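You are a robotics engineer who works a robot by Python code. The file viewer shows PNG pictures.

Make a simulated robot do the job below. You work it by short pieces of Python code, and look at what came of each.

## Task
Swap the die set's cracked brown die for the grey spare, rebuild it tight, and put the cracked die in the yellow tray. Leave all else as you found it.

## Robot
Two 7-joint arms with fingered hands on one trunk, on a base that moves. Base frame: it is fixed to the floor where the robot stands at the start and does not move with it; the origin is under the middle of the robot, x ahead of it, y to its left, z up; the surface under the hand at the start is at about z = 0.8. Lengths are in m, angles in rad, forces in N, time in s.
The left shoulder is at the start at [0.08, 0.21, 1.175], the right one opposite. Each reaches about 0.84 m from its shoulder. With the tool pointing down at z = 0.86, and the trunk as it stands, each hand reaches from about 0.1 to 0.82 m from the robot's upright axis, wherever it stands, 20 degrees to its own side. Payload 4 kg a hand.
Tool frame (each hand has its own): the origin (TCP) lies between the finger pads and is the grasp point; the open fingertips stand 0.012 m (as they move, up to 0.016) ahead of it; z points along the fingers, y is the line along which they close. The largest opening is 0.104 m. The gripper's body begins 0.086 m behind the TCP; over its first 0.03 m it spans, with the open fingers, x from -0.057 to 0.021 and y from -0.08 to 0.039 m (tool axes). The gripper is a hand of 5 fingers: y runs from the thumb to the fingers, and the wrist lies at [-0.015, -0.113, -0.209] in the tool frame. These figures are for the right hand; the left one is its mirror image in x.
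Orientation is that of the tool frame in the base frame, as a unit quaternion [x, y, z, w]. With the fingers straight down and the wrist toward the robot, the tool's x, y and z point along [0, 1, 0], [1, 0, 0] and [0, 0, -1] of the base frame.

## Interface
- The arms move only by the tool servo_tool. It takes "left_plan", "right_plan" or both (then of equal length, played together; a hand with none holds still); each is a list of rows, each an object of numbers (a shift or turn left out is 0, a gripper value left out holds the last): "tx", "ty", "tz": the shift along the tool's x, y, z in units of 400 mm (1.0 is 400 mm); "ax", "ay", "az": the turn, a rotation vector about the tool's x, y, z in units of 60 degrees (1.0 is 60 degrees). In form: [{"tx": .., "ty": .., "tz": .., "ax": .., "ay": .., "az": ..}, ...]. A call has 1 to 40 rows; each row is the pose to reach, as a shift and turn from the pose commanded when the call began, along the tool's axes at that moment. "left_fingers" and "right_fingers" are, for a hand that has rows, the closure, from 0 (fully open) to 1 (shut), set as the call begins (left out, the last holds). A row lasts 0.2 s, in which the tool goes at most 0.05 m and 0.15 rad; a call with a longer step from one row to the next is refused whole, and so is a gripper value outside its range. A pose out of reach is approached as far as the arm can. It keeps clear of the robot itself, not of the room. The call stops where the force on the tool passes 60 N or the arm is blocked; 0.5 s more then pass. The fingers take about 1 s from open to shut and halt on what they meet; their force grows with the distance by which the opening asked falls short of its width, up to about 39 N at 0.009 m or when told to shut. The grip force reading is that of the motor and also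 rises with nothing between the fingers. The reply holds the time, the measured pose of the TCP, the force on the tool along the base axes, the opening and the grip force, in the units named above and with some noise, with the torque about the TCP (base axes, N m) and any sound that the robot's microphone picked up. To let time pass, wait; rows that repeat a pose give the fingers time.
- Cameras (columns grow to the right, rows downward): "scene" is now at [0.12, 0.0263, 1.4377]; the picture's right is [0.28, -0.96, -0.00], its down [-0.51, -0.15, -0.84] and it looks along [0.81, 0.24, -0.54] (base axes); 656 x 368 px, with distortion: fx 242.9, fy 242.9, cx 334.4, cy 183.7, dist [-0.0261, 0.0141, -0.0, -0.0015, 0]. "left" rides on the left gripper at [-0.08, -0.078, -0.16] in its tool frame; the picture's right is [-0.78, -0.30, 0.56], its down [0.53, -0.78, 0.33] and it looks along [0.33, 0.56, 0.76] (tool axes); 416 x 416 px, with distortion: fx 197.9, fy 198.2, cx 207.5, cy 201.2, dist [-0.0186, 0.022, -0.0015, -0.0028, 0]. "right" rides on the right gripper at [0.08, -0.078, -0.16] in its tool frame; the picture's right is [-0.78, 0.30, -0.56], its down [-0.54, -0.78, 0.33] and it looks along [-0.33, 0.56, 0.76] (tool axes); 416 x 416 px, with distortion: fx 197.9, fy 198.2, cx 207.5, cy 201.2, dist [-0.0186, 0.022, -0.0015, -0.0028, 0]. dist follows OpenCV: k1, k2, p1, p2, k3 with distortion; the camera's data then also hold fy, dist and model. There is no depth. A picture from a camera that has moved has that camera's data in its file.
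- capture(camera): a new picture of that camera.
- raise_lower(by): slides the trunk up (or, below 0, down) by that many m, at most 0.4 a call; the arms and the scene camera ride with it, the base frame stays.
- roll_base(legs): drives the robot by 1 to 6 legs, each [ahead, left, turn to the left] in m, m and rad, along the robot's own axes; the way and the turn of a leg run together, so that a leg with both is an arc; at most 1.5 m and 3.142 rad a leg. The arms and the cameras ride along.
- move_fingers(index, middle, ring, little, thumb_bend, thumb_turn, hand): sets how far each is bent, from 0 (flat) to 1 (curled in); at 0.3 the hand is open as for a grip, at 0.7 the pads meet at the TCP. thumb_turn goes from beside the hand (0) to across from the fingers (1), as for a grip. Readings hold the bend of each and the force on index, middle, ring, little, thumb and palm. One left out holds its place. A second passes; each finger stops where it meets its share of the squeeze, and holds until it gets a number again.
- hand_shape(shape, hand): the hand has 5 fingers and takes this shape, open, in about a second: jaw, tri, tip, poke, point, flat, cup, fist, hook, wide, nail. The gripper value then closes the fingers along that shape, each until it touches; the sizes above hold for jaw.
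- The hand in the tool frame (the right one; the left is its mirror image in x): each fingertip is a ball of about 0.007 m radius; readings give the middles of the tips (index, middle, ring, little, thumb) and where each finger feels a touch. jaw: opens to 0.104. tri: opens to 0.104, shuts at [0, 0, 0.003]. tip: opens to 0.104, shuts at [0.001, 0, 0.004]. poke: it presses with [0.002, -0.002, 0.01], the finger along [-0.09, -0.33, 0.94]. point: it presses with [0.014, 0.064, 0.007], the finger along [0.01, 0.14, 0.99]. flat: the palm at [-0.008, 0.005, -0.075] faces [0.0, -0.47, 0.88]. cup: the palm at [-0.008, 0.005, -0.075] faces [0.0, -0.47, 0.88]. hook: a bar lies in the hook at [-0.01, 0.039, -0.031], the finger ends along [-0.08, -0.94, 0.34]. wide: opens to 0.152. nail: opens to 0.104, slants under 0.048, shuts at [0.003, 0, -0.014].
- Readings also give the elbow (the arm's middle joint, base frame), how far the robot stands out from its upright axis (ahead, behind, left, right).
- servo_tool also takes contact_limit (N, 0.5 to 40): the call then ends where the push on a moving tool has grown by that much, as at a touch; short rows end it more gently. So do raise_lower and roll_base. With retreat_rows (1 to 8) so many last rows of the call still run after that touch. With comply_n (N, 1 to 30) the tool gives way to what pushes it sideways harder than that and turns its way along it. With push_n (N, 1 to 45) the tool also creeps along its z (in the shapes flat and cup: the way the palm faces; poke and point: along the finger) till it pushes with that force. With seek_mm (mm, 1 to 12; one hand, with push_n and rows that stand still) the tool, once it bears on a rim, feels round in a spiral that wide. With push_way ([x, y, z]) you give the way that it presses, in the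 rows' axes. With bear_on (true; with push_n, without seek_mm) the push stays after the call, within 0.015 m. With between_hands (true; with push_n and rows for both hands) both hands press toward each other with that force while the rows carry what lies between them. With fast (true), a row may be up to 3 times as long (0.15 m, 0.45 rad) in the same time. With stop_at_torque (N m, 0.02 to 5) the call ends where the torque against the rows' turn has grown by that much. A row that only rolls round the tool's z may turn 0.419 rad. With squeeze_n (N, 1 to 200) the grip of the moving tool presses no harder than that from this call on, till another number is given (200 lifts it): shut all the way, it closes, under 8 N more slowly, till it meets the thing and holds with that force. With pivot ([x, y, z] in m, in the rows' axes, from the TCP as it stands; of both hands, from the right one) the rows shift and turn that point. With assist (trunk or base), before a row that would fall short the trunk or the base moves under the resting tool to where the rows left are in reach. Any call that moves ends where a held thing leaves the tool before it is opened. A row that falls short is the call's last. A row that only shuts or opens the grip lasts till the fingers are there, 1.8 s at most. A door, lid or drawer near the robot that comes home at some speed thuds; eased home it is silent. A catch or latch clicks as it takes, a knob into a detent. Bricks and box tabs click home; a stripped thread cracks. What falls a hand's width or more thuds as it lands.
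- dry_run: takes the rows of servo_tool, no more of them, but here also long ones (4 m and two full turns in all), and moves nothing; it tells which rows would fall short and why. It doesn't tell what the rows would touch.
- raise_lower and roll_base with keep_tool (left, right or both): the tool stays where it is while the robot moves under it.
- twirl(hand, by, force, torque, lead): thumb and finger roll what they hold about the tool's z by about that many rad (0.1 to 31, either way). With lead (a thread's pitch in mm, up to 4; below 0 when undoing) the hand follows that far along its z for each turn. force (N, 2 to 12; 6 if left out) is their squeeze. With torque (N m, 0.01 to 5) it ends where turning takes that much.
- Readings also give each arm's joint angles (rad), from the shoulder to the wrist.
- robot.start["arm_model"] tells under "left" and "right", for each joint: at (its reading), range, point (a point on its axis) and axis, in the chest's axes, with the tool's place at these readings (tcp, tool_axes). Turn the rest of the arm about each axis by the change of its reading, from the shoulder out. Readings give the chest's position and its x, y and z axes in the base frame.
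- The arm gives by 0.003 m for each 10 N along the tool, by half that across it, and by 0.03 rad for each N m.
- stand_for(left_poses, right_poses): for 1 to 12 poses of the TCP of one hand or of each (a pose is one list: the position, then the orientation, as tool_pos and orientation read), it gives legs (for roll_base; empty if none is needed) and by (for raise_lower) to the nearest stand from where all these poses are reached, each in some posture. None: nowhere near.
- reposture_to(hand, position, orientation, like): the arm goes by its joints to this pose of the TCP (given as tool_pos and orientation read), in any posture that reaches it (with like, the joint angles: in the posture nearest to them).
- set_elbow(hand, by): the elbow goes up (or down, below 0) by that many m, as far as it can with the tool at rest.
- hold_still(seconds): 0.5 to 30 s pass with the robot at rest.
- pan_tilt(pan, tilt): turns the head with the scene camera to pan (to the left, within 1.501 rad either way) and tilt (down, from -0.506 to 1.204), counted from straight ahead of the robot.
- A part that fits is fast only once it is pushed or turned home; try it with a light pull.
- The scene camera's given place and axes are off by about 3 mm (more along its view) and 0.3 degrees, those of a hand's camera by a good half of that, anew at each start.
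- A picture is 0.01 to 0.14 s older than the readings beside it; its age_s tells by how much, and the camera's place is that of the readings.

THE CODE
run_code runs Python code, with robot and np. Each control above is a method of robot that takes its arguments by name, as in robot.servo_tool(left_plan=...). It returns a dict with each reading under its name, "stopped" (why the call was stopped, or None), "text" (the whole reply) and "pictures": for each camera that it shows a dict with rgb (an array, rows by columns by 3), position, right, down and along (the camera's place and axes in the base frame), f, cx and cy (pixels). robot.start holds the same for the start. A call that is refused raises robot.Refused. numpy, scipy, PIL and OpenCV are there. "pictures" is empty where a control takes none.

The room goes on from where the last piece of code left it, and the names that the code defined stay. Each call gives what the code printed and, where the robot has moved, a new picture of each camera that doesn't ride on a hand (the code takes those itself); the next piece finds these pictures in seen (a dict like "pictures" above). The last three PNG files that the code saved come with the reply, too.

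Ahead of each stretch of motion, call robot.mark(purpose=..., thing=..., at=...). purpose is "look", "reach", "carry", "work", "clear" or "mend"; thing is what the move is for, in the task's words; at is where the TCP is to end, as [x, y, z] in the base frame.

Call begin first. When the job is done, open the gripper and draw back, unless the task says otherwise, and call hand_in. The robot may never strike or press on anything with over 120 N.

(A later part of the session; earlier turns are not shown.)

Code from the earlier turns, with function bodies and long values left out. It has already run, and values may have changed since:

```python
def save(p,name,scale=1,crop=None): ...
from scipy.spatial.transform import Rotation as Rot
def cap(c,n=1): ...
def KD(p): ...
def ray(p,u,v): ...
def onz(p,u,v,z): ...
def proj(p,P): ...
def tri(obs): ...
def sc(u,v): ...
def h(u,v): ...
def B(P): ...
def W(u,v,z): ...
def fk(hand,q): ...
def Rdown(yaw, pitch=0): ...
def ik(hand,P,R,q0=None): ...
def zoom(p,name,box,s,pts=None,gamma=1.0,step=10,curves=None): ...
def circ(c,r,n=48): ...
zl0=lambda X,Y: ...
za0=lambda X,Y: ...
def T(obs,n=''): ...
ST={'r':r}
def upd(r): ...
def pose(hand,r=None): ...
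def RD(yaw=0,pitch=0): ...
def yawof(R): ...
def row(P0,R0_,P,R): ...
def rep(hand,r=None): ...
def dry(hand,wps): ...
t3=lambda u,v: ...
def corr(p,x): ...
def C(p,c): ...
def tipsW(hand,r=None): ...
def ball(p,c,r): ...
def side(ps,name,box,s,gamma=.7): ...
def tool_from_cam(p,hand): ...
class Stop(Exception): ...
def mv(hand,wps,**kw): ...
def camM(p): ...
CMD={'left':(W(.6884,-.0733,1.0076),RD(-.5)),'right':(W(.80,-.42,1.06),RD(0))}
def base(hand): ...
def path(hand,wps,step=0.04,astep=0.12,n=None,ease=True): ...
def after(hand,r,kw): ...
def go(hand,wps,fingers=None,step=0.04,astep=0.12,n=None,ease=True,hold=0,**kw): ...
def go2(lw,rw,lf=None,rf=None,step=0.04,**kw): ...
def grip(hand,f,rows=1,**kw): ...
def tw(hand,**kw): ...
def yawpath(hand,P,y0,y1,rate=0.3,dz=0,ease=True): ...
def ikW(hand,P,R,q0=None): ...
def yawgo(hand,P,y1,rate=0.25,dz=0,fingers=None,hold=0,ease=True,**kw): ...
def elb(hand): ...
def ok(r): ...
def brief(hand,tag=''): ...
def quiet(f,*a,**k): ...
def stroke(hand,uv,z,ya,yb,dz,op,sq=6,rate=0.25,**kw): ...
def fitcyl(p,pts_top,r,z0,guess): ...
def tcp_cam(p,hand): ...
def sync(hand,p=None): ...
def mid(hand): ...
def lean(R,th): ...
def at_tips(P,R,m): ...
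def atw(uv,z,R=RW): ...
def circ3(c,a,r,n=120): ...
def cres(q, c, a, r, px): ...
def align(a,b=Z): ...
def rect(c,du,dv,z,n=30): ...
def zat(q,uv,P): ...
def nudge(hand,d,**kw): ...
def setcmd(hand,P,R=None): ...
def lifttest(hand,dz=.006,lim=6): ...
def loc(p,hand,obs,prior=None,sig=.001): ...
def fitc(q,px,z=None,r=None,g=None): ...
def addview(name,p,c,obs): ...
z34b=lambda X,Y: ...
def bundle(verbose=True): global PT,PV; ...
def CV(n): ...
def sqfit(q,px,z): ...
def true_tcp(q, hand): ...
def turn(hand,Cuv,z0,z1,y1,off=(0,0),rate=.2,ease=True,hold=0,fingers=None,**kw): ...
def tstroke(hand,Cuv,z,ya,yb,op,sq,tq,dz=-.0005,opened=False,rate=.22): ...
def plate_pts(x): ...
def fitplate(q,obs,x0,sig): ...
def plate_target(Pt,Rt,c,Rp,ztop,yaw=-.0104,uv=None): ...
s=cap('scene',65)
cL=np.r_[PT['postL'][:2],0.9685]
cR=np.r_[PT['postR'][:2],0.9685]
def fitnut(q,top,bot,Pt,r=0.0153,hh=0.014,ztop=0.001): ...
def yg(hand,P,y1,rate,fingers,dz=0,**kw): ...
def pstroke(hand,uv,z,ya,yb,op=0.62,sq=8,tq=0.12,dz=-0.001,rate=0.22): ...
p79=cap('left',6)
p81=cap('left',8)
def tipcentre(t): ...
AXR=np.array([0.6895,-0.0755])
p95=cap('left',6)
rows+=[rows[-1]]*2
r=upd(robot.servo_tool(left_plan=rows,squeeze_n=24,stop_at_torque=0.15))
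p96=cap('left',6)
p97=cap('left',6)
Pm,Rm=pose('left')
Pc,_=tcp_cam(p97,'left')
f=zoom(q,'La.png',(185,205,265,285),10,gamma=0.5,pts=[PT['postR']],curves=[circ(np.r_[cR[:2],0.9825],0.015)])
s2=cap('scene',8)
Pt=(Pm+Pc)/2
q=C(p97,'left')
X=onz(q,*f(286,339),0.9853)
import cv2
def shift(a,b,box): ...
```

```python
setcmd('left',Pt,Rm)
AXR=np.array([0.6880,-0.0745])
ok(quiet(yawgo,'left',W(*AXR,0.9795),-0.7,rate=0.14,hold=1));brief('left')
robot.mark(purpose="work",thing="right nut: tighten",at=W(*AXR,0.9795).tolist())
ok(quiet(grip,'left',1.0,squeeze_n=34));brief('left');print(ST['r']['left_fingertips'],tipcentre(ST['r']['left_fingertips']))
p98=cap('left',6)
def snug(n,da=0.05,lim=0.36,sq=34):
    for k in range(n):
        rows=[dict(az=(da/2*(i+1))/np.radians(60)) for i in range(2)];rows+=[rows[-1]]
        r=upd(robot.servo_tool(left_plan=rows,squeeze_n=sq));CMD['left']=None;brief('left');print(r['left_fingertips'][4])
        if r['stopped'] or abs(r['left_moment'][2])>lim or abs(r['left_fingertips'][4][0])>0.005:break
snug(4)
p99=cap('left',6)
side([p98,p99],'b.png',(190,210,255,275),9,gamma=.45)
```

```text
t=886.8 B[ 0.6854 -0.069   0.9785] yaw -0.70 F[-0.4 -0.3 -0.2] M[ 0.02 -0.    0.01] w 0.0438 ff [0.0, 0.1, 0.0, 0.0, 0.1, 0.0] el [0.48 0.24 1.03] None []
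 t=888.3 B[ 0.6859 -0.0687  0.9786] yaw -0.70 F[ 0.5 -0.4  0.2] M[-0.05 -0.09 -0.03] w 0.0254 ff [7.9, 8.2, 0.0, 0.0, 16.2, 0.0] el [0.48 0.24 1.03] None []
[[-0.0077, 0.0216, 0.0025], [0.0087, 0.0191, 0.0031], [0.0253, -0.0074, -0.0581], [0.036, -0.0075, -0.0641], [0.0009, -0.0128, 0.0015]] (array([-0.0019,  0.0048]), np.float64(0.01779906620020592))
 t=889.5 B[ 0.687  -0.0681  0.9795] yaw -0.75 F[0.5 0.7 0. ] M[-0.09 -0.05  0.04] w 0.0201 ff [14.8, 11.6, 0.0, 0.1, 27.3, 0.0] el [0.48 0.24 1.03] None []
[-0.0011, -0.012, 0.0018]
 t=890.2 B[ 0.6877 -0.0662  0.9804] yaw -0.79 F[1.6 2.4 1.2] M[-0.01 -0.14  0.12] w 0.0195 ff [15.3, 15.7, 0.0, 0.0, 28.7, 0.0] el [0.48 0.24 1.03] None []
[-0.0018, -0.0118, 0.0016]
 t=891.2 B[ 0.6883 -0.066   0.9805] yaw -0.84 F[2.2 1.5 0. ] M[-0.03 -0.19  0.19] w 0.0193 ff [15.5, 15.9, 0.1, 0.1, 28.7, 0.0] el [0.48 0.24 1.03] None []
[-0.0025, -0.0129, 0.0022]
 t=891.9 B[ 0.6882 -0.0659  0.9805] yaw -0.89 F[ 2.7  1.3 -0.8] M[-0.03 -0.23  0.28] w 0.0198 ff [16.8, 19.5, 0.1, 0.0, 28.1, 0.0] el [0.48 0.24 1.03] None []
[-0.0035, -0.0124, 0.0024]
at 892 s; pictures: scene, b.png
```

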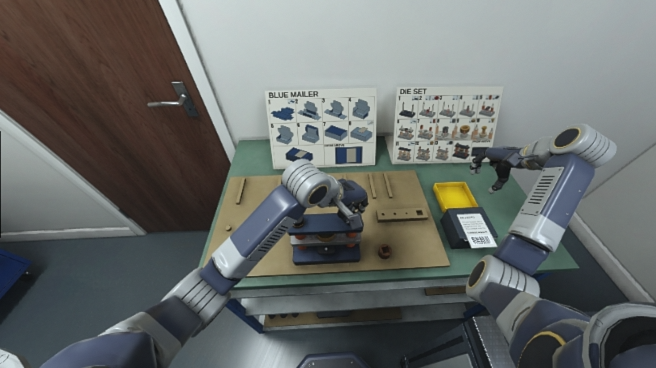

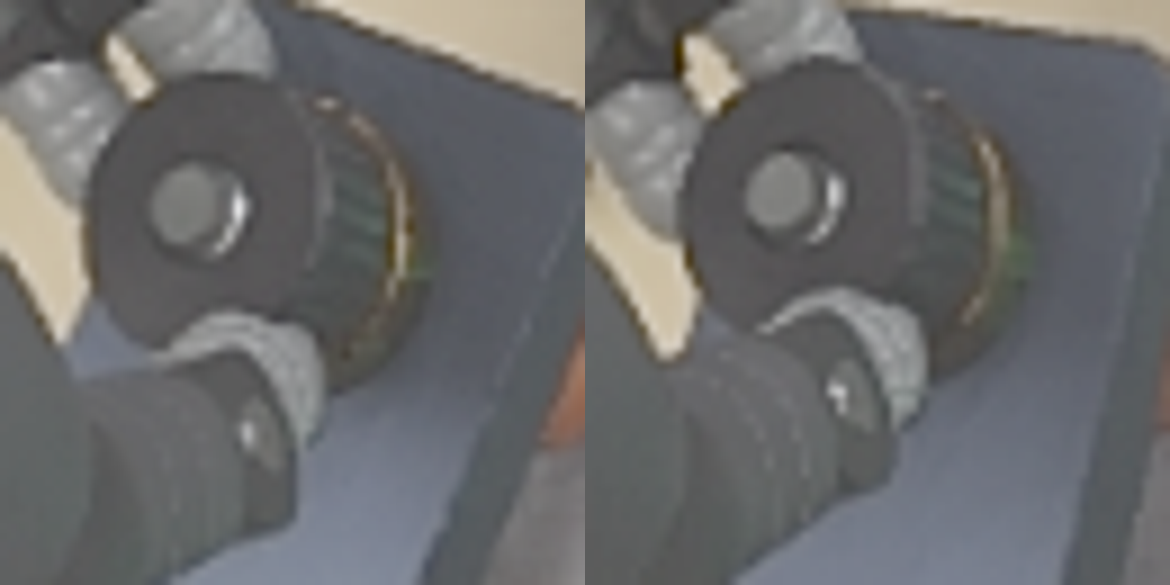

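```python
snug(3,lim=0.38)
print(ST['r']['left_fingertips'],ST['r']['left_touch'])
p100=cap('left',6)
side([p99,p100],'b.png',(190,200,255,275),9,gamma=.45)
```

```text
t=893.2 B[ 0.6967 -0.0673  0.9808] yaw -0.94 F[19.1 -3.3  0. ] M[ 0.01 -0.13  0.19] w 0.0105 ff [14.7, 0.1, 0.1, 0.1, 0.0, 0.0] el [0.49 0.24 1.04] None []
[0.0071, 0.0083, -0.0068]
[[-0.0077, 0.0184, 0.0044], [0.0054, 0.0117, 0.0034], [0.0248, -0.0049, -0.0649], [0.0365, -0.0056, -0.0708], [0.0071, 0.0083, -0.0068]] [[-0.0078, 0.0157, 0.0033], None, None, None, None]
at 893 s; pictures: scene, b.png
```

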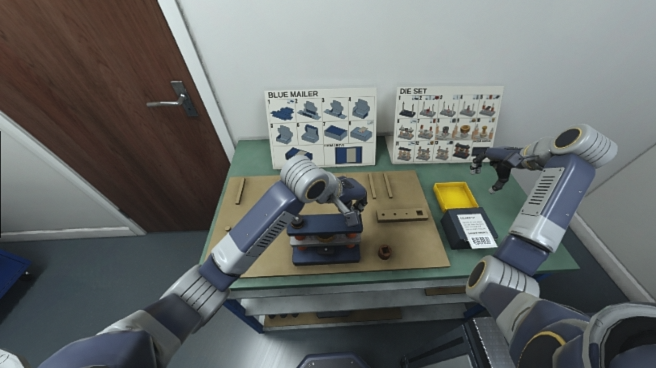

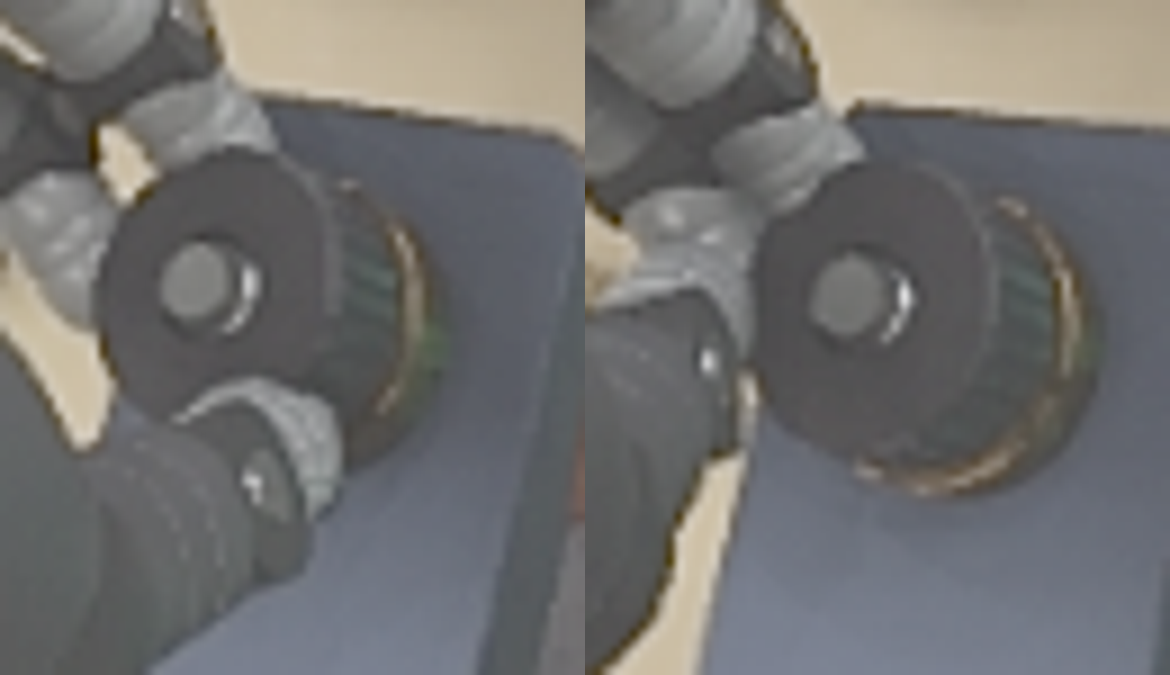

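```python
robot.mark(purpose="clear",thing="right nut",at=W(0.689,-0.07,1.02).tolist())
CMD['left']=None
ok(quiet(grip,'left',0.5,squeeze_n=8));rep('left');print(ST['r']['left_fingertips'])
p101=cap('left',6);Pm,Rm=pose('left');Pc,_=tcp_cam(p101,'left');print(B(Pm),B(Pc))
q=C(p101,'left')
f=zoom(q,'La.png',(185,205,265,285),10,gamma=0.5,pts=[PT['postR']],curves=[circ(np.r_[cR[:2],0.9825],0.015)])
s3=cap('scene',8)
side([s,s3],'a.png',(280,205,400,275),6)
```

```text
t=895.5 left B[ 0.6958 -0.0687  0.9831] yaw -0.935 zax [ 0.02  0.01 -1.  ] F[-0.2  0.4 -0.8] M[-0.02 -0.01 -0.01] w 0.0553 g 0.0 ff [0.0, 0.1, 0.1, 0.1, 0.0, 0.0] stop=None
   > left joints allow a turn about the tool's z of: [2.269, -1.571]
[[-0.0092, 0.0332, 0.0047], [0.0094, 0.0326, 0.004], [0.0254, -0.0067, -0.0548], [0.0353, -0.0089, -0.0623], [-0.002, -0.0362, 0.0035]]
[ 0.6958 -0.0687  0.9831] [ 0.6965 -0.0692  0.9831]
at 895 s; pictures: scene, La.png, a.png
```

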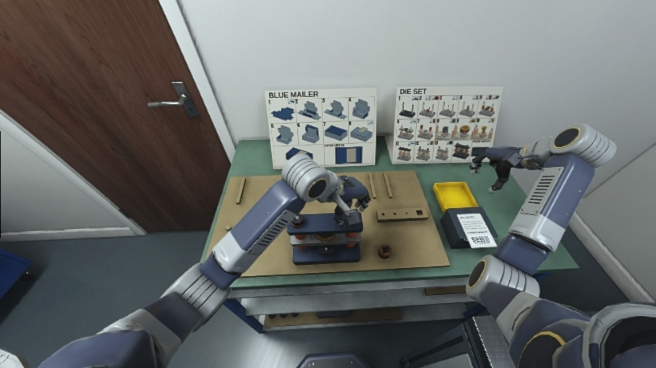

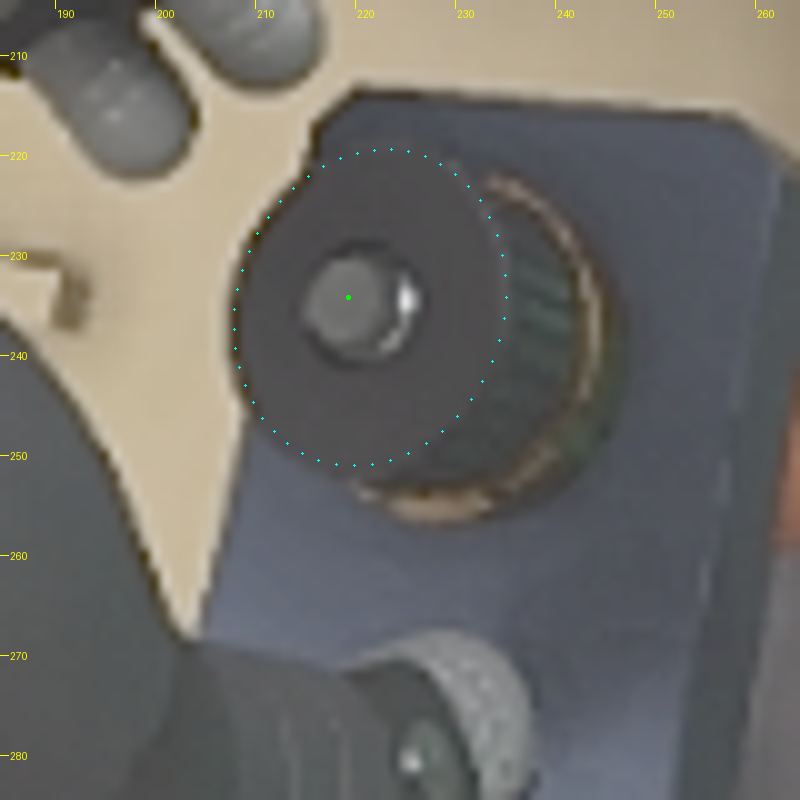

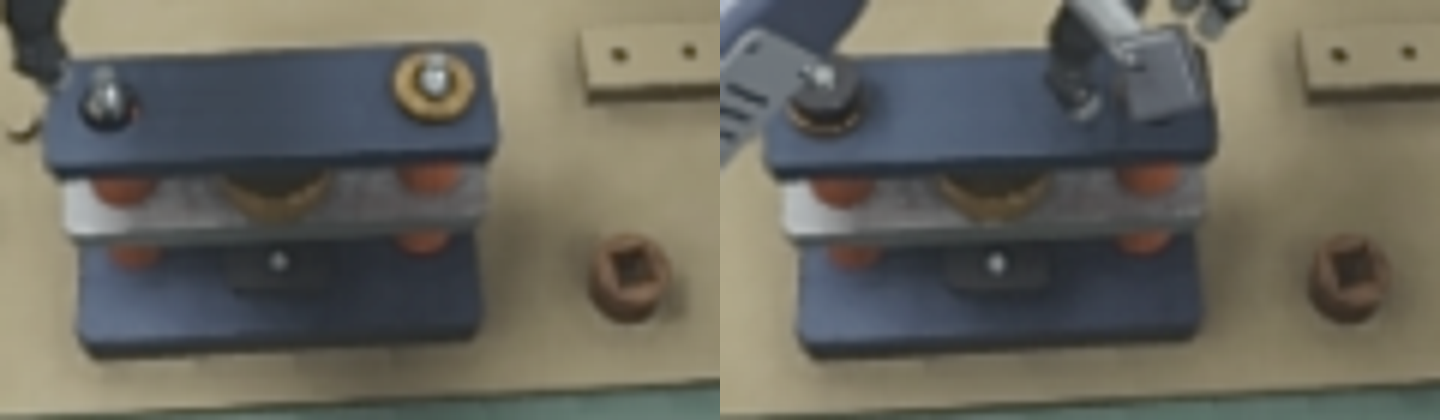

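```python
Wm=np.stack([W(1,0,0),W(0,1,0),W(0,0,1)],1)
def Rb(z,y):
    z=np.array(z,float);z/=np.linalg.norm(z);y=np.array(y,float);y-=z*(y@z);y/=np.linalg.norm(y)
    return Wm@np.stack([np.cross(y,z),y,z],1)
def pairR(tilt,phiL,phiR):
    a=np.array([0,-np.cos(tilt),np.sin(tilt)]);up=np.array([0,np.sin(tilt),np.cos(tilt)]);fw=np.array([1.,0,0])
    return Rb(a,fw*np.cos(phiL)+up*np.sin(phiL)),Rb(-a,fw*np.cos(phiR)+up*np.sin(phiR))
qL0=ST['r']['left_joint angles'];qR0=ST['r']['right_joint angles']
for Pb in [(0.70,0.0,1.10),(0.76,0.02,1.08)]:
  for tilt in (-0.3,0,0.3):
    for pl,pr in ((-50,50),(-25,75),(50,-50),(0,100)):
        RL,RR=pairR(tilt,np.radians(pl),np.radians(pr))
        a=ikW('left',W(*Pb),RL,qL0);b=ikW('right',W(*Pb),RR,qR0)
        print(Pb,tilt,pl,pr,'L',np.round(a[1],4),np.round(a[2],2),a[3].round(2),'R',np.round(b[1],4),np.round(b[2],2),b[3].round(2))
```

```text
(0.7, 0.0, 1.1) -0.3 -50 50 L 0.0 0.65 [0.46 0.39 1.09] R 0.0 0.6 [ 0.34 -0.13  0.99]
(0.7, 0.0, 1.1) -0.3 -25 75 L 0.0 0.59 [0.4  0.33 1.01] R 0.0 0.32 [ 0.39 -0.14  1.  ]
(0.7, 0.0, 1.1) -0.3 50 -50 L 0.0 0.86 [0.35 0.22 0.98] R 0.0 0.81 [ 0.35 -0.27  0.99]
(0.7, 0.0, 1.1) -0.3 0 100 L 0.0 0.63 [0.34 0.26 0.98] R 0.0 0.08 [ 0.44 -0.17  1.01]
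(0.7, 0.0, 1.1) 0 -50 50 L 0.0 0.7 [0.4  0.34 1.02] R 0.0 0.72 [ 0.34 -0.17  0.98]
(0.7, 0.0, 1.1) 0 -25 75 L 0.0 0.67 [0.34 0.25 0.98] R 0.0 0.48 [ 0.39 -0.18  0.99]
(0.7, 0.0, 1.1) 0 50 -50 L 0.0 0.73 [0.34 0.17 0.98] R 0.0 0.71 [ 0.39 -0.34  1.02]
(0.7, 0.0, 1.1) 0 0 100 L 0.0 0.75 [0.31 0.22 0.98] R 0.0 0.27 [ 0.43 -0.21  1.  ]
(0.7, 0.0, 1.1) 0.3 -50 50 L 0.0 0.8 [0.35 0.27 0.98] R 0.0 0.85 [ 0.35 -0.22  0.98]
(0.7, 0.0, 1.1) 0.3 -25 75 L 0.0 0.8 [0.31 0.22 0.98] R 0.0 0.63 [ 0.39 -0.23  0.99]
(0.7, 0.0, 1.1) 0.3 50 -50 L 0.0 0.6 [0.34 0.13 0.99] R 0.0 0.66 [ 0.46 -0.39  1.09]
(0.7, 0.0, 1.1) 0.3 0 100 L 0.0 0.91 [0.29 0.21 0.98] R 0.0 0.43 [ 0.44 -0.26  1.01]
(0.76, 0.02, 1.08) -0.3 -50 50 L 0.0 0.87 [0.47 0.39 1.1 ] R 0.0 0.51 [ 0.41 -0.11  1.01]
(0.76, 0.02, 1.08) -0.3 -25 75 L 0.0 0.84 [0.42 0.34 1.03] R 0.0001 0.2 [ 0.47 -0.14  1.04]
(0.76, 0.02, 1.08) -0.3 50 -50 L 0.0 0.78 [0.4  0.22 0.99] R 0.0 0.99 [ 0.4  -0.28  1.  ]
(0.76, 0.02, 1.08) -0.3 0 100 L 0.0 0.89 [0.38 0.29 1.  ] R 0.0098 0.0 [ 0.52 -0.2   1.07]
(0.76, 0.02, 1.08) 0 -50 50 L 0.0 0.93 [0.43 0.35 1.04] R 0.0 0.67 [ 0.4  -0.15  1.  ]
(0.76, 0.02, 1.08) 0 -25 75 L 0.0 0.93 [0.38 0.29 0.99] R 0.0 0.42 [ 0.45 -0.17  1.02]
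(0.76, 0.02, 1.08) 0 50 -50 L 0.0 0.63 [0.4  0.17 0.99] R 0.0 0.96 [ 0.44 -0.33  1.03]
(0.76, 0.02, 1.08) 0 0 100 L 0.0 1.01 [0.36 0.23 0.98] R 0.0001 0.14 [ 0.51 -0.19  1.05]
(0.76, 0.02, 1.08) 0.3 -50 50 L 0.0 0.92 [0.39 0.3  1.  ] R 0.0 0.83 [ 0.4  -0.2   0.99]
(0.76, 0.02, 1.08) 0.3 -25 75 L 0.0 1.0 [0.36 0.23 0.98] R 0.0 0.59 [ 0.45 -0.21  1.01]
(0.76, 0.02, 1.08) 0.3 50 -50 L 0.0 0.48 [0.41 0.13 1.01] R 0.0 0.85 [ 0.49 -0.36  1.09]
(0.76, 0.02, 1.08) 0.3 0 100 L 0.0 0.94 [0.35 0.17 0.98] R 0.0 0.35 [ 0.49 -0.23  1.04]
at 895 s; pictures: none, as the robot has not moved
```

```python
setcmd('left',(Pm+Pc)/2,Rm)
P,_=base('left')
robot.mark(purpose="mend",thing="left nut: take it off again to turn it over",at=W(0.6893,0.070,0.982).tolist())
R=RD(0.3)
wps=[(P+[0,0,0.022],RD(-0.9)),(W(0.691,0.0,1.022),RD(-0.3)),(W(0.6895,0.066,1.014),RD(0.25)),(W(0.6895,0.070,1.003),R)]
t=robot.dry_run(left_plan=path('left',wps))['text'];print(t);assert t.startswith('every')
mv('left',wps,hold=2,fingers=0.56,squeeze_n=8);elb('left')
p102=cap('left',6)
q=C(p102,'left')
f=zoom(q,'La.png',(185,205,265,285),10,gamma=0.5,pts=[PT['postL']],curves=[circ(np.r_[cL[:2],0.9825],0.015)])
save(p102,'l.png',2)
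```

```text
every row is in reach
left fingertips at the last pose, as now bent (base frame): [[0.683, 0.23, 0.995], [0.674, 0.246, 0.995], [0.632, 0.24, 1.055], [0.626, 0.25, 1.062], [0.619, 0.203, 0.997]]
t=898.9 left B[0.6818 0.0692 0.9991] yaw 0.288 zax [-0.013  0.001 -1.   ] F[-1.1 -0.6  0.1] M[ 0.01 -0.01 -0.02] w 0.0462 g 0.0 ff [0.0, 0.1, 0.0, 0.0, 0.0, 0.0] stop=None
   > left joints allow a turn about the tool's z of: [4.189, -0.175]
elbow [0.4445 0.2441 1.0131] [0.119, 0.541, -0.826, 1.909, -0.145, -1.925, 0.92]
at 899 s; pictures: scene, La.png, l.png
```

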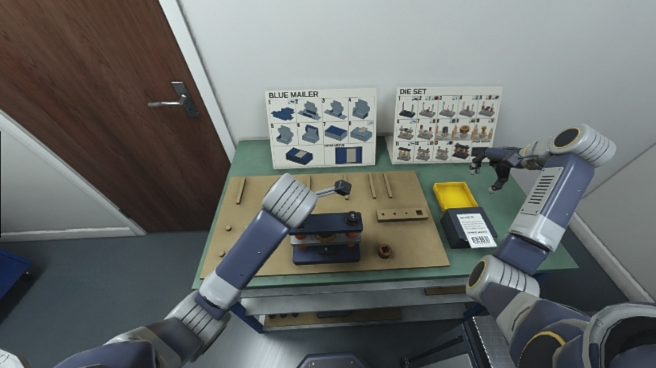

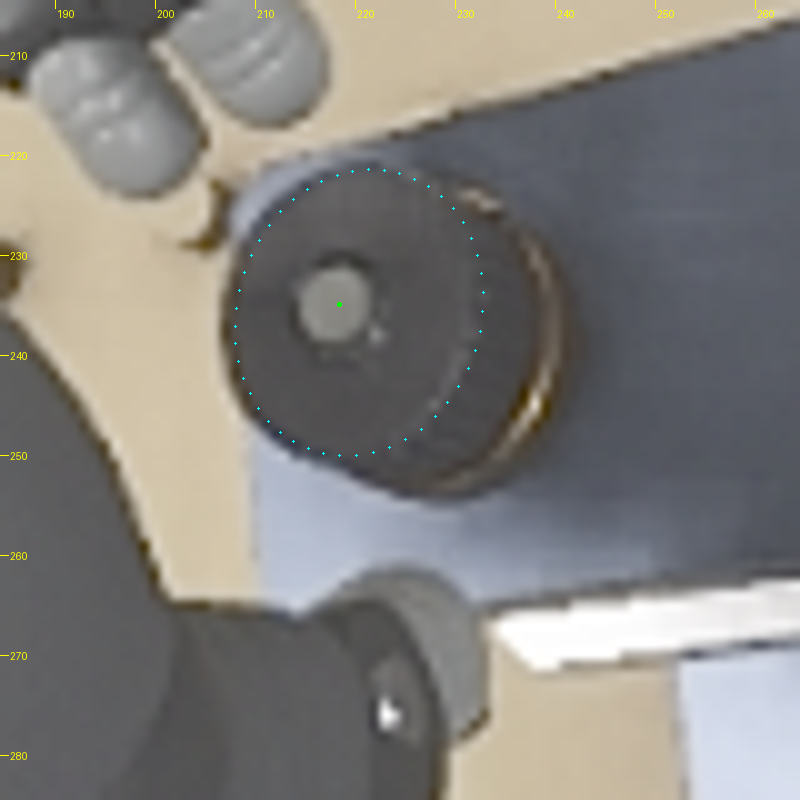

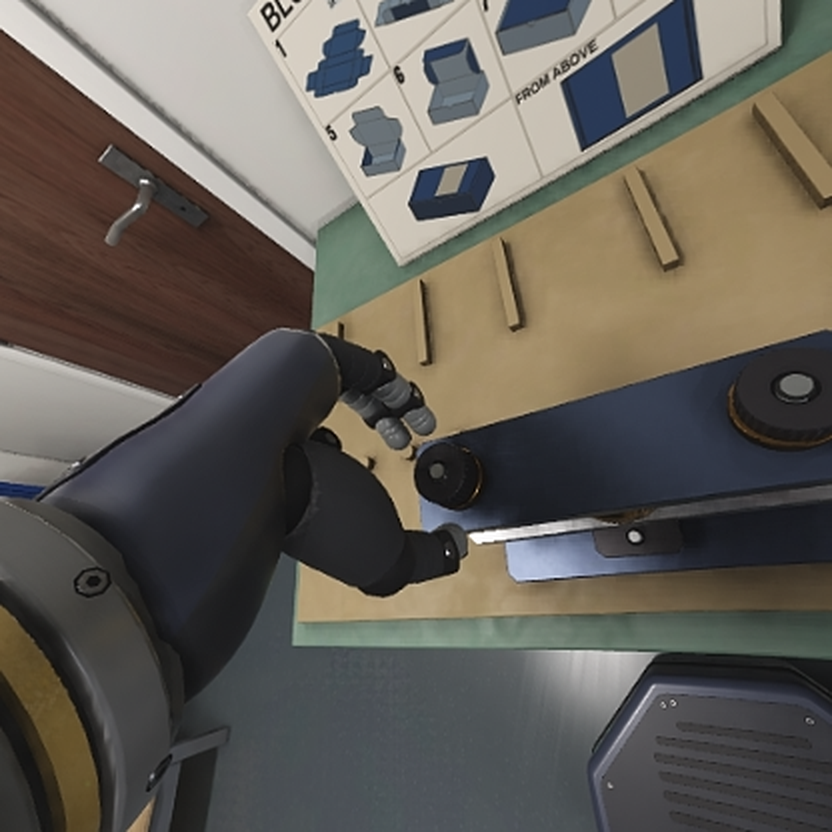

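```python
q102,Pt,Rt=loc(p102,'left',{'postL':f(334,305),'postR':h(795,386),'pin':h(634,536)})
setcmd('left',Pt,pose('left')[1])
R=RD(0.25)
G=W(0.6893,0.0702,0.9815)+R@np.array([0,0.001,0])
mv('left',[(np.r_[G[:2],0.995],R),(G,R)],step=0.008,hold=1)
ok(grip('left',1.0,squeeze_n=9));print(ST['r']['left_fingertips'],tipcentre(ST['r']['left_fingertips']))
p103=cap('left',6)
side([p79,p103],'b.png',(190,210,255,275),9,gamma=.45)
```

```text
loc [0.6828 0.0687 0.9996] shift [ 0.0002 -0.0007 -0.    ] res px [-0.   0.2 -0.2 -0.3  0.5  0.2]
t=899.9 left B[0.6905 0.0732 0.98  ] yaw 0.247 zax [-0.     0.003 -1.   ] F[ 0.3 -0.4 -0.6] M[-0.03 -0.01  0.  ] w 0.0462 g 0.0 ff [0.0, 0.0, 0.0, 0.0, 0.0, 0.0] stop=None
   > left joints allow a turn about the tool's z of: [4.189, -0.349]
t=901.4 left B[0.6903 0.0729 0.9803] yaw 0.247 zax [-0.001  0.001 -1.   ] F[-0.7  0.3 -1.1] M[ 0.02 -0.    0.01] w 0.0217 g 6.3 ff [3.6, 1.9, 0.1, 0.1, 5.9, 0.0] stop=None
   > left joints allow a turn about the tool's z of: [4.189, -0.349]
[[-0.0084, 0.017, 0.004], [0.0084, 0.0171, 0.0023], [0.0246, -0.0064, -0.0581], [0.0357, -0.0083, -0.0637], [-0.0001, -0.0188, 0.0027]] (array([0.0001, 0.0001]), np.float64(0.01890978112721895))
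at 901 s; pictures: scene, b.png
```

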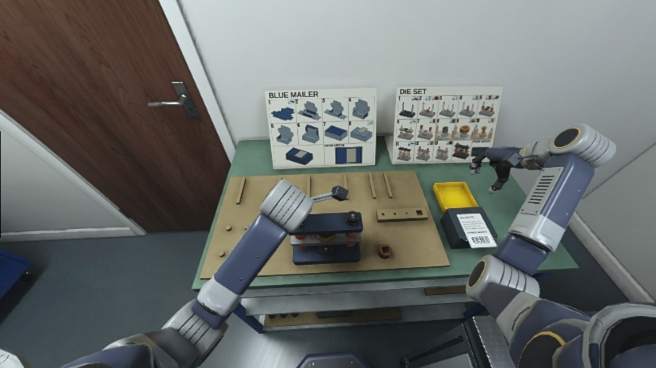

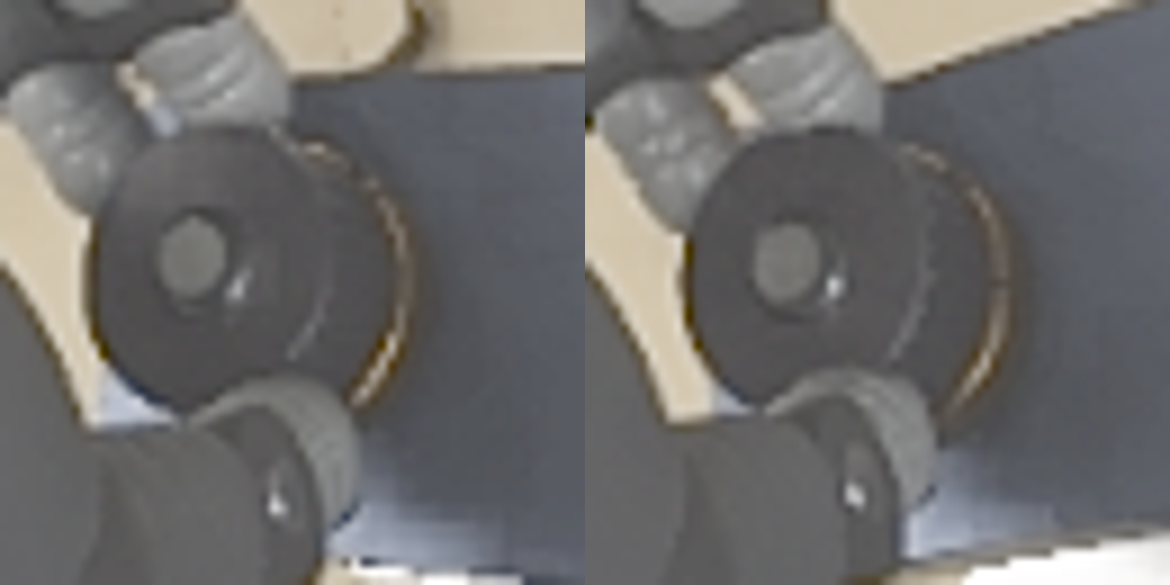

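```python
RL,RR=pairR(0.0,np.radians(-50),np.radians(50))
XP=W(0.70,0.0,1.13)
from scipy.spatial.transform import Slerp
def mid(Ra,Rb_,a): return Slerp([0,1],Rot.from_matrix([Ra,Rb_]))(a).as_matrix()
P,R=base('left')
robot.mark(purpose="mend",thing="left nut: pass it to the right hand to turn it over",at=XP.tolist())
mv('left',[(P+[0,0,0.024],R)],step=0.01,ease=False,squeeze_n=9)
P,R=base('left');print(ST['r']['left_fingertips'])
CMD['right']=None;Pr,Rr=base('right')
lw=[(W(0.692,0.06,1.06),mid(R,RL,0.3)),(XP,RL)]
rw=[(W(0.735,-0.27,1.09),mid(Rr,RR,0.55)),(XP+W(0,-0.055,0),RR)]
n=max(len(path('left',lw)),len(path('right',rw)))
t=robot.dry_run(left_plan=path('left',lw,n=n),right_plan=path('right',rw,n=n))['text'];print(n,t)
```

```text
t=902.5 left B[0.6907 0.0705 1.0053] yaw 0.245 zax [-0.001  0.001 -1.   ] F[-0.3  0.1 -1. ] M[-0.   -0.01  0.01] w 0.0199 g 8.6 ff [4.5, 2.4, 0.0, 0.1, 7.1, 0.0] stop=None
   > left joints allow a turn about the tool's z of: [4.189, -0.175]
[[-0.0086, 0.0152, 0.0038], [0.0084, 0.0156, 0.0028], [0.0253, -0.0049, -0.065], [0.0364, -0.0054, -0.0703], [0.0002, -0.0174, 0.0033]]
18 every row is in reach
left fingertips at the last pose, as now bent (base frame): [[0.698, 0.158, 1.124], [0.685, 0.156, 1.113], [0.646, 0.217, 1.118], [0.636, 0.22, 1.112], [0.671, 0.153, 1.144]]
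right fingertips at the last pose, as now bent (base frame): [[0.709, 0.111, 1.163], [0.722, 0.114, 1.153], [0.721, 0.052, 1.109], [0.73, 0.048, 1.101], [0.671, 0.101, 1.102]]
at 903 s; pictures: scene
```

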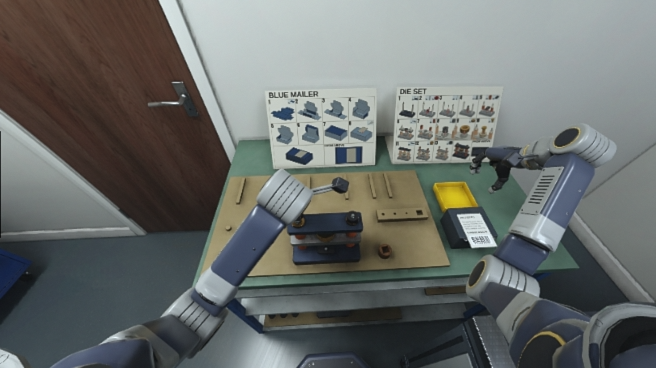

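```python
p104=cap('left',8)
side([p81,p103,p104],'b.png',(190,205,255,275),7,gamma=.45)
print(ST['r']['left_touch'],ST['r']['left_bend'])
```

```text
[[-0.0083, 0.0145, 0.0036], [0.0055, 0.0129, 0.0093], None, None, [-0.0005, -0.0163, 0.003]] [0.63, 0.64, 1.0, 1.0, 0.62, 1.0]
at 903 s; pictures: b.png
```

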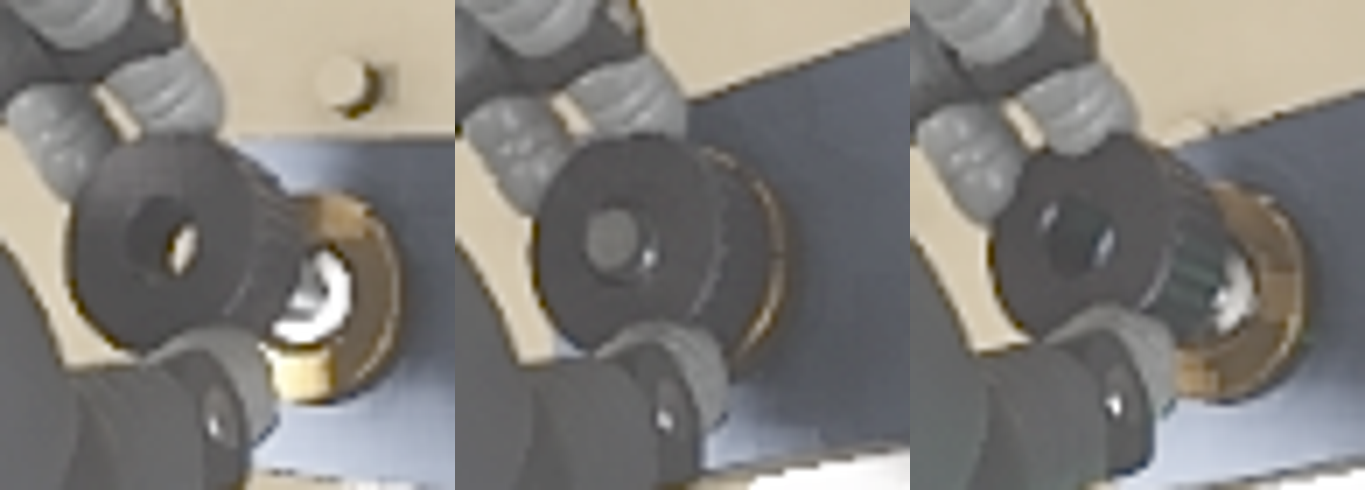

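```python
q=C(p104,'left');Pc,Rc=tcp_cam(p104,'left');print(B(Pc))
tw_=np.array([Pc+Rc@np.array(t) for t in ST['r']['left_fingertips']])[[0,1,4]]
cn=Pc+Rc@np.array([-0.001,0,-0.002])
fn=zoom(q,'La.png',(190,210,250,268),16,gamma=0.4,step=5,pts=list(tw_)+[PT['postL']],curves=[circ(cn,0.015),circ(cn-[0,0,.014],0.015)])
zoom(q,'Lb.png',(190,210,250,268),16,gamma=0.4,step=5)
```

```text
[0.689  0.0717 1.0064]
at 903 s; pictures: La.png, Lb.png
```

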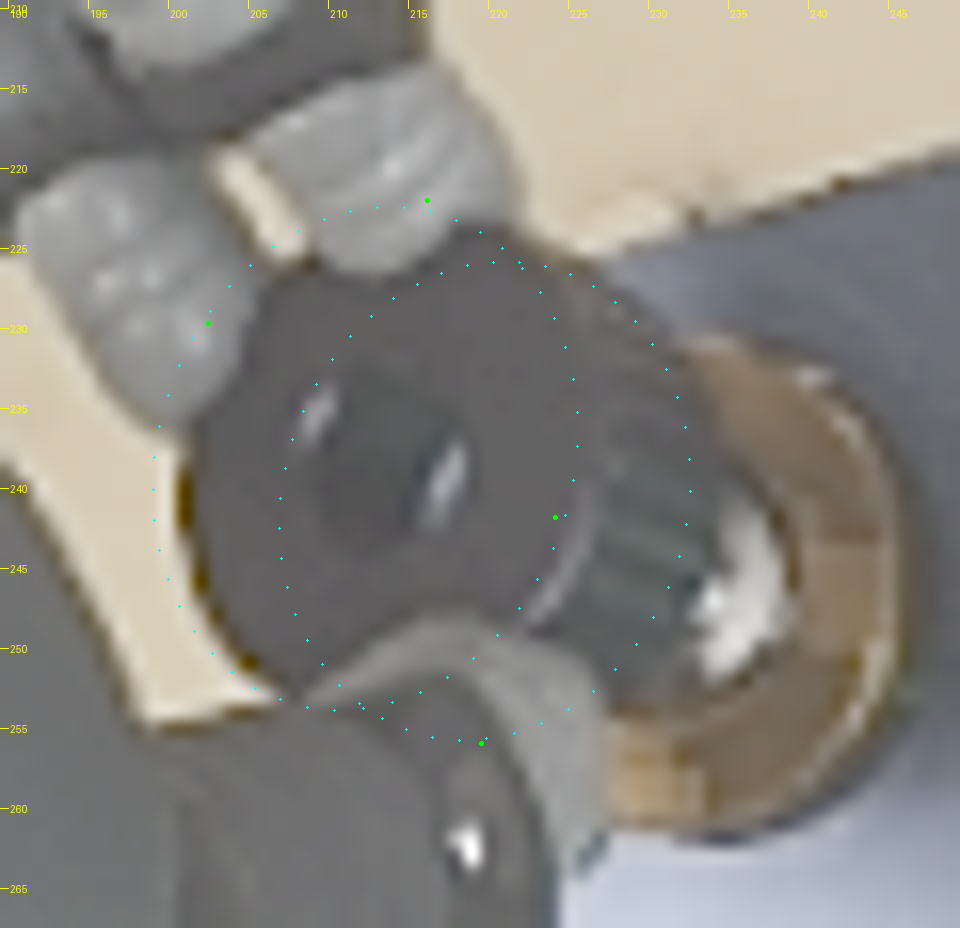

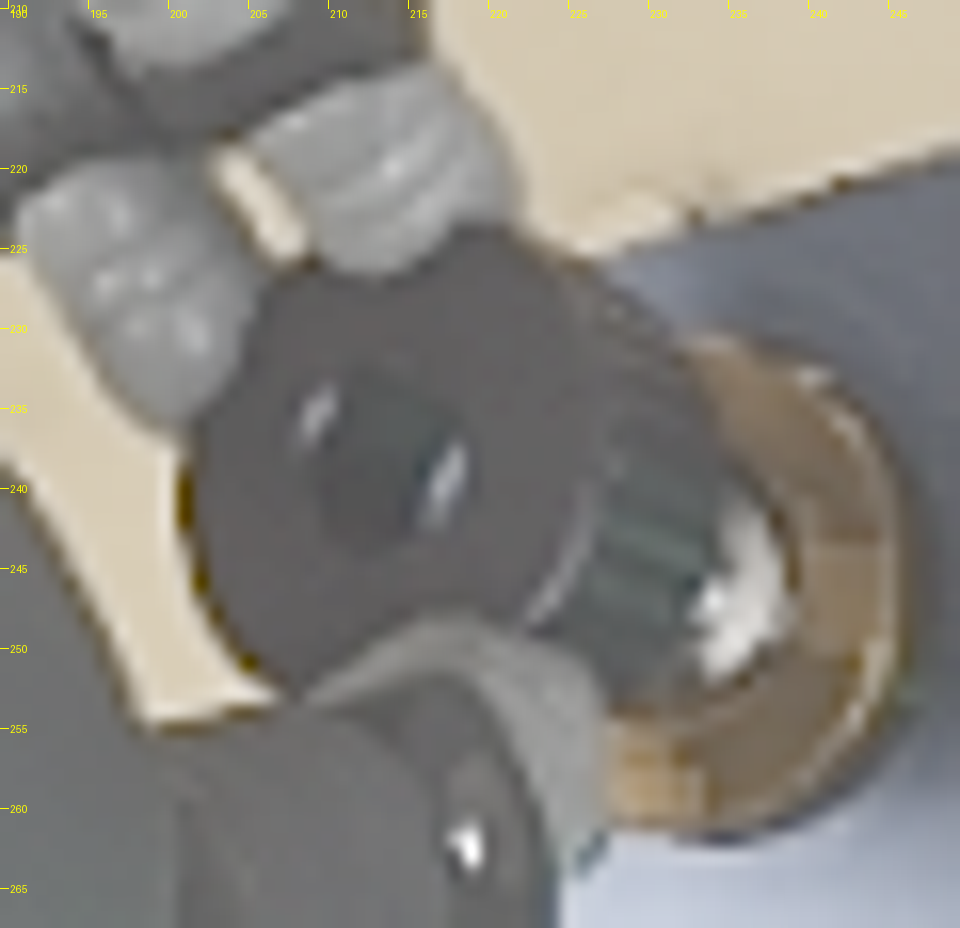

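```python
robot.mark(purpose="mend",thing="left nut: set it back to grip it deeper",at=W(0.690,0.0705,0.983).tolist())
P,R=base('left')
r=go('left',[(P+W(-0.0003,0,-0.025),R)],step=0.0015,ease=False,contact_limit=3,squeeze_n=7)
print(ST['r']['left_fingertips'])
p105=cap('left',6);print(B(tcp_cam(p105,'left')[0]))
side([p104,p105],'b.png',(190,205,255,275),9,gamma=.45)
```

```text
t=906.4 left B[0.689  0.0725 0.9852] yaw 0.248 zax [ 0.003  0.003 -1.   ] F[-0.2  2.   1.2] M[ 0.02  0.01 -0.03] w 0.0166 g 7.8 ff [3.6, 1.9, 0.1, 0.0, 6.2, 0.0] stop=stopped in row 17 (left hand): the force on the tool changed by as much as was asked; the commanded pose now lies on the row's line, as far along as the tool got
   > left joints allow a turn about the tool's z of: [4.189, -0.349]
   > stopped in row 17 (left hand): the force on the tool changed by as much as was asked; the commanded pose now lies on the row's line, as far along as the tool got
[[-0.0091, 0.0156, 0.0041], [0.0093, 0.0144, 0.0042], [0.0251, -0.0031, -0.0665], [0.0366, -0.006, -0.0699], [0.0029, -0.0182, 0.003]]
[0.6901 0.0742 0.9849]
at 907 s; pictures: scene, b.png
```

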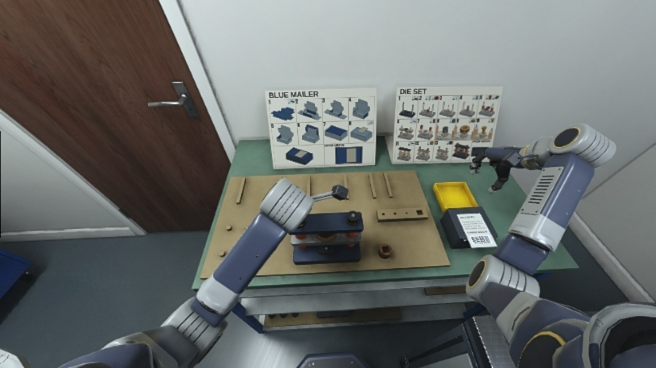

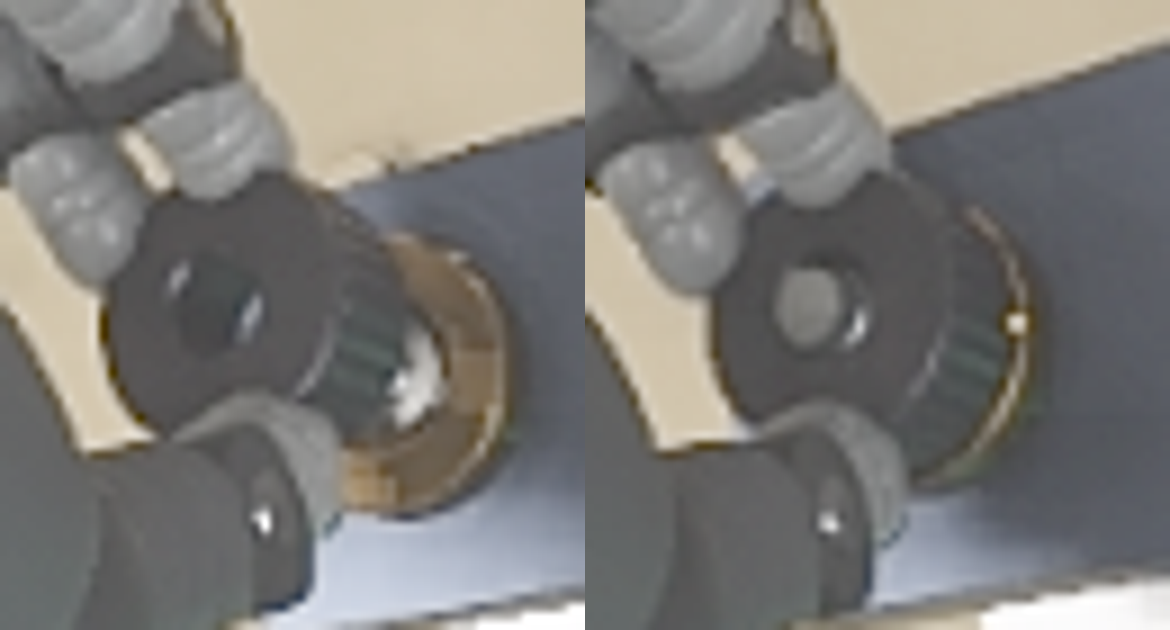

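```python
q105,Pt,Rt=loc(p105,'left',{'postL':(190+(808-585)/9-.5,205+306/9-.5)})
setcmd('left',Pt,RD(0.25));R=RD(0.25)
G=W(0.6893,0.0700,0.9788)+R@np.array([0,0.001,0])
rows=[dict(tx=0.)]+path('left',[(G,R)],n=2,ease=False);rows+=[rows[-1]]
r=upd(robot.servo_tool(left_plan=rows,left_fingers=0.6,squeeze_n=7));after('left',r,{});brief('left')
ok(grip('left',1.0,rows=2,squeeze_n=7));print(ST['r']['left_fingertips'],tipcentre(ST['r']['left_fingertips']))
p106=cap('left',6);print(B(tcp_cam(p106,'left')[0]))
side([p79,p103,p106],'b.png',(190,205,255,275),7,gamma=.45)
```

```text
loc [0.6899 0.0729 0.9849] shift [-0.0002 -0.0013  0.    ] res px [ 0. -0.]
 t=909.0 B[0.691  0.0684 0.9765] yaw 0.25 F[ 0.6  0.5 -1. ] M[-0.01 -0.01 -0.03] w 0.0424 ff [0.0, 0.0, 0.0, 0.0, 0.0, 0.0] el [0.43 0.25 1.  ] None []
t=910.5 left B[0.6891 0.0678 0.9786] yaw 0.245 zax [-0.     0.003 -1.   ] F[ 0.  -0.3  3.3] M[ 0.02 -0.04  0.  ] w 0.0162 g 7.1 ff [2.7, 2.8, 0.0, 0.0, 4.3, 0.0] stop=None
   > left joints allow a turn about the tool's z of: [4.189, -0.349]
[[-0.009, 0.014, 0.0042], [0.0104, 0.0172, 0.0042], [0.0245, -0.0069, -0.0577], [0.0361, -0.0077, -0.0649], [-0.0003, -0.0193, 0.0033]] (array([ 0.0034, -0.0006]), np.float64(0.019098914920603026))
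[0.6894 0.0681 0.9792]
at 913 s; pictures: scene, b.png
```

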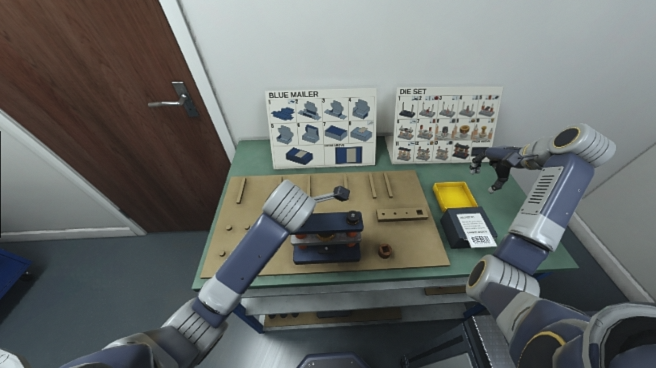

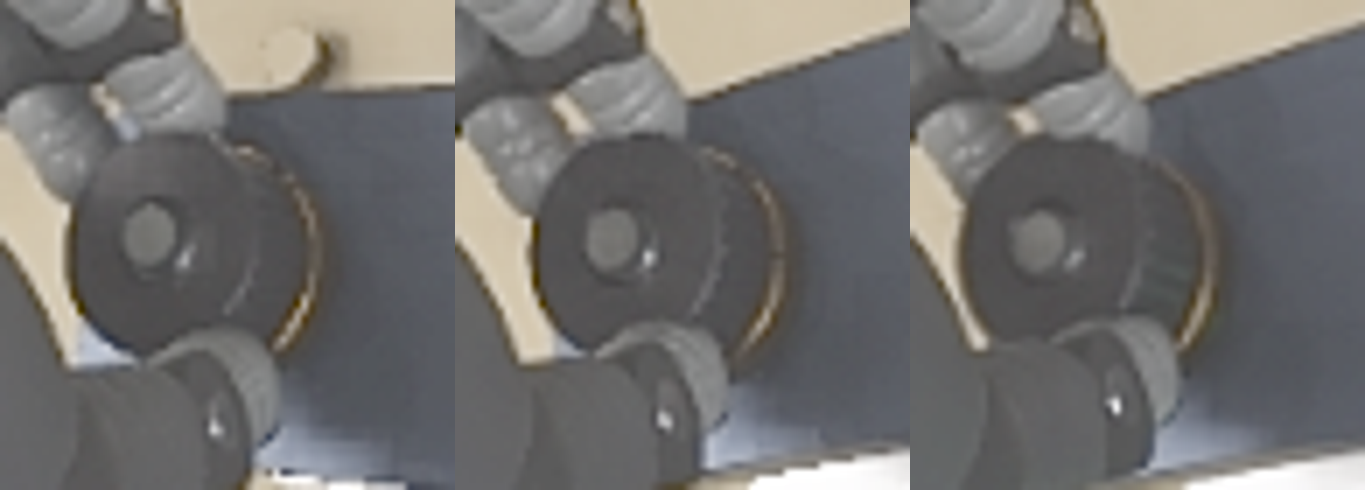

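```python
robot.mark(purpose="mend",thing="left nut: lift it off to turn it over",at=W(0.690,0.069,1.005).tolist())
P,R=base('left')
mv('left',[(P+[0,0,0.027],R)],step=0.005,ease=False,squeeze_n=7,hold=2)
print(ST['r']['left_fingertips'],tipcentre(ST['r']['left_fingertips']),ST['r']['left_touch'],ST['r']['left_mean force'])
p107=cap('left',6);print(B(tcp_cam(p107,'left')[0]))
side([p81,p106,p107],'b.png',(190,205,255,275),7,gamma=.45)
```

```text
t=915.3 left B[0.6911 0.069  1.0052] yaw 0.245 zax [-0.     0.003 -1.   ] F[ 0.9  1.  -0.7] M[-0.02 -0.01  0.03] w 0.0137 g 7.1 ff [5.2, 5.2, 0.0, 0.0, 7.3, 0.1] stop=None
   > left joints allow a turn about the tool's z of: [4.189, -0.175]
[[-0.0087, 0.0147, 0.005], [0.0089, 0.0156, 0.0048], [0.0251, -0.0051, -0.0649], [0.0361, -0.0056, -0.0697], [-0.0001, -0.0174, 0.0033]] (array([0.0009, 0.0001]), np.float64(0.017489315141970344)) [[-0.0078, 0.0129, 0.0047], [0.0069, 0.0144, 0.0084], None, None, [-0.0001, -0.0147, 0.003]] [0.1, -0.02, -0.55]
[0.6898 0.0683 1.0062]
at 915 s; pictures: scene, b.png
```

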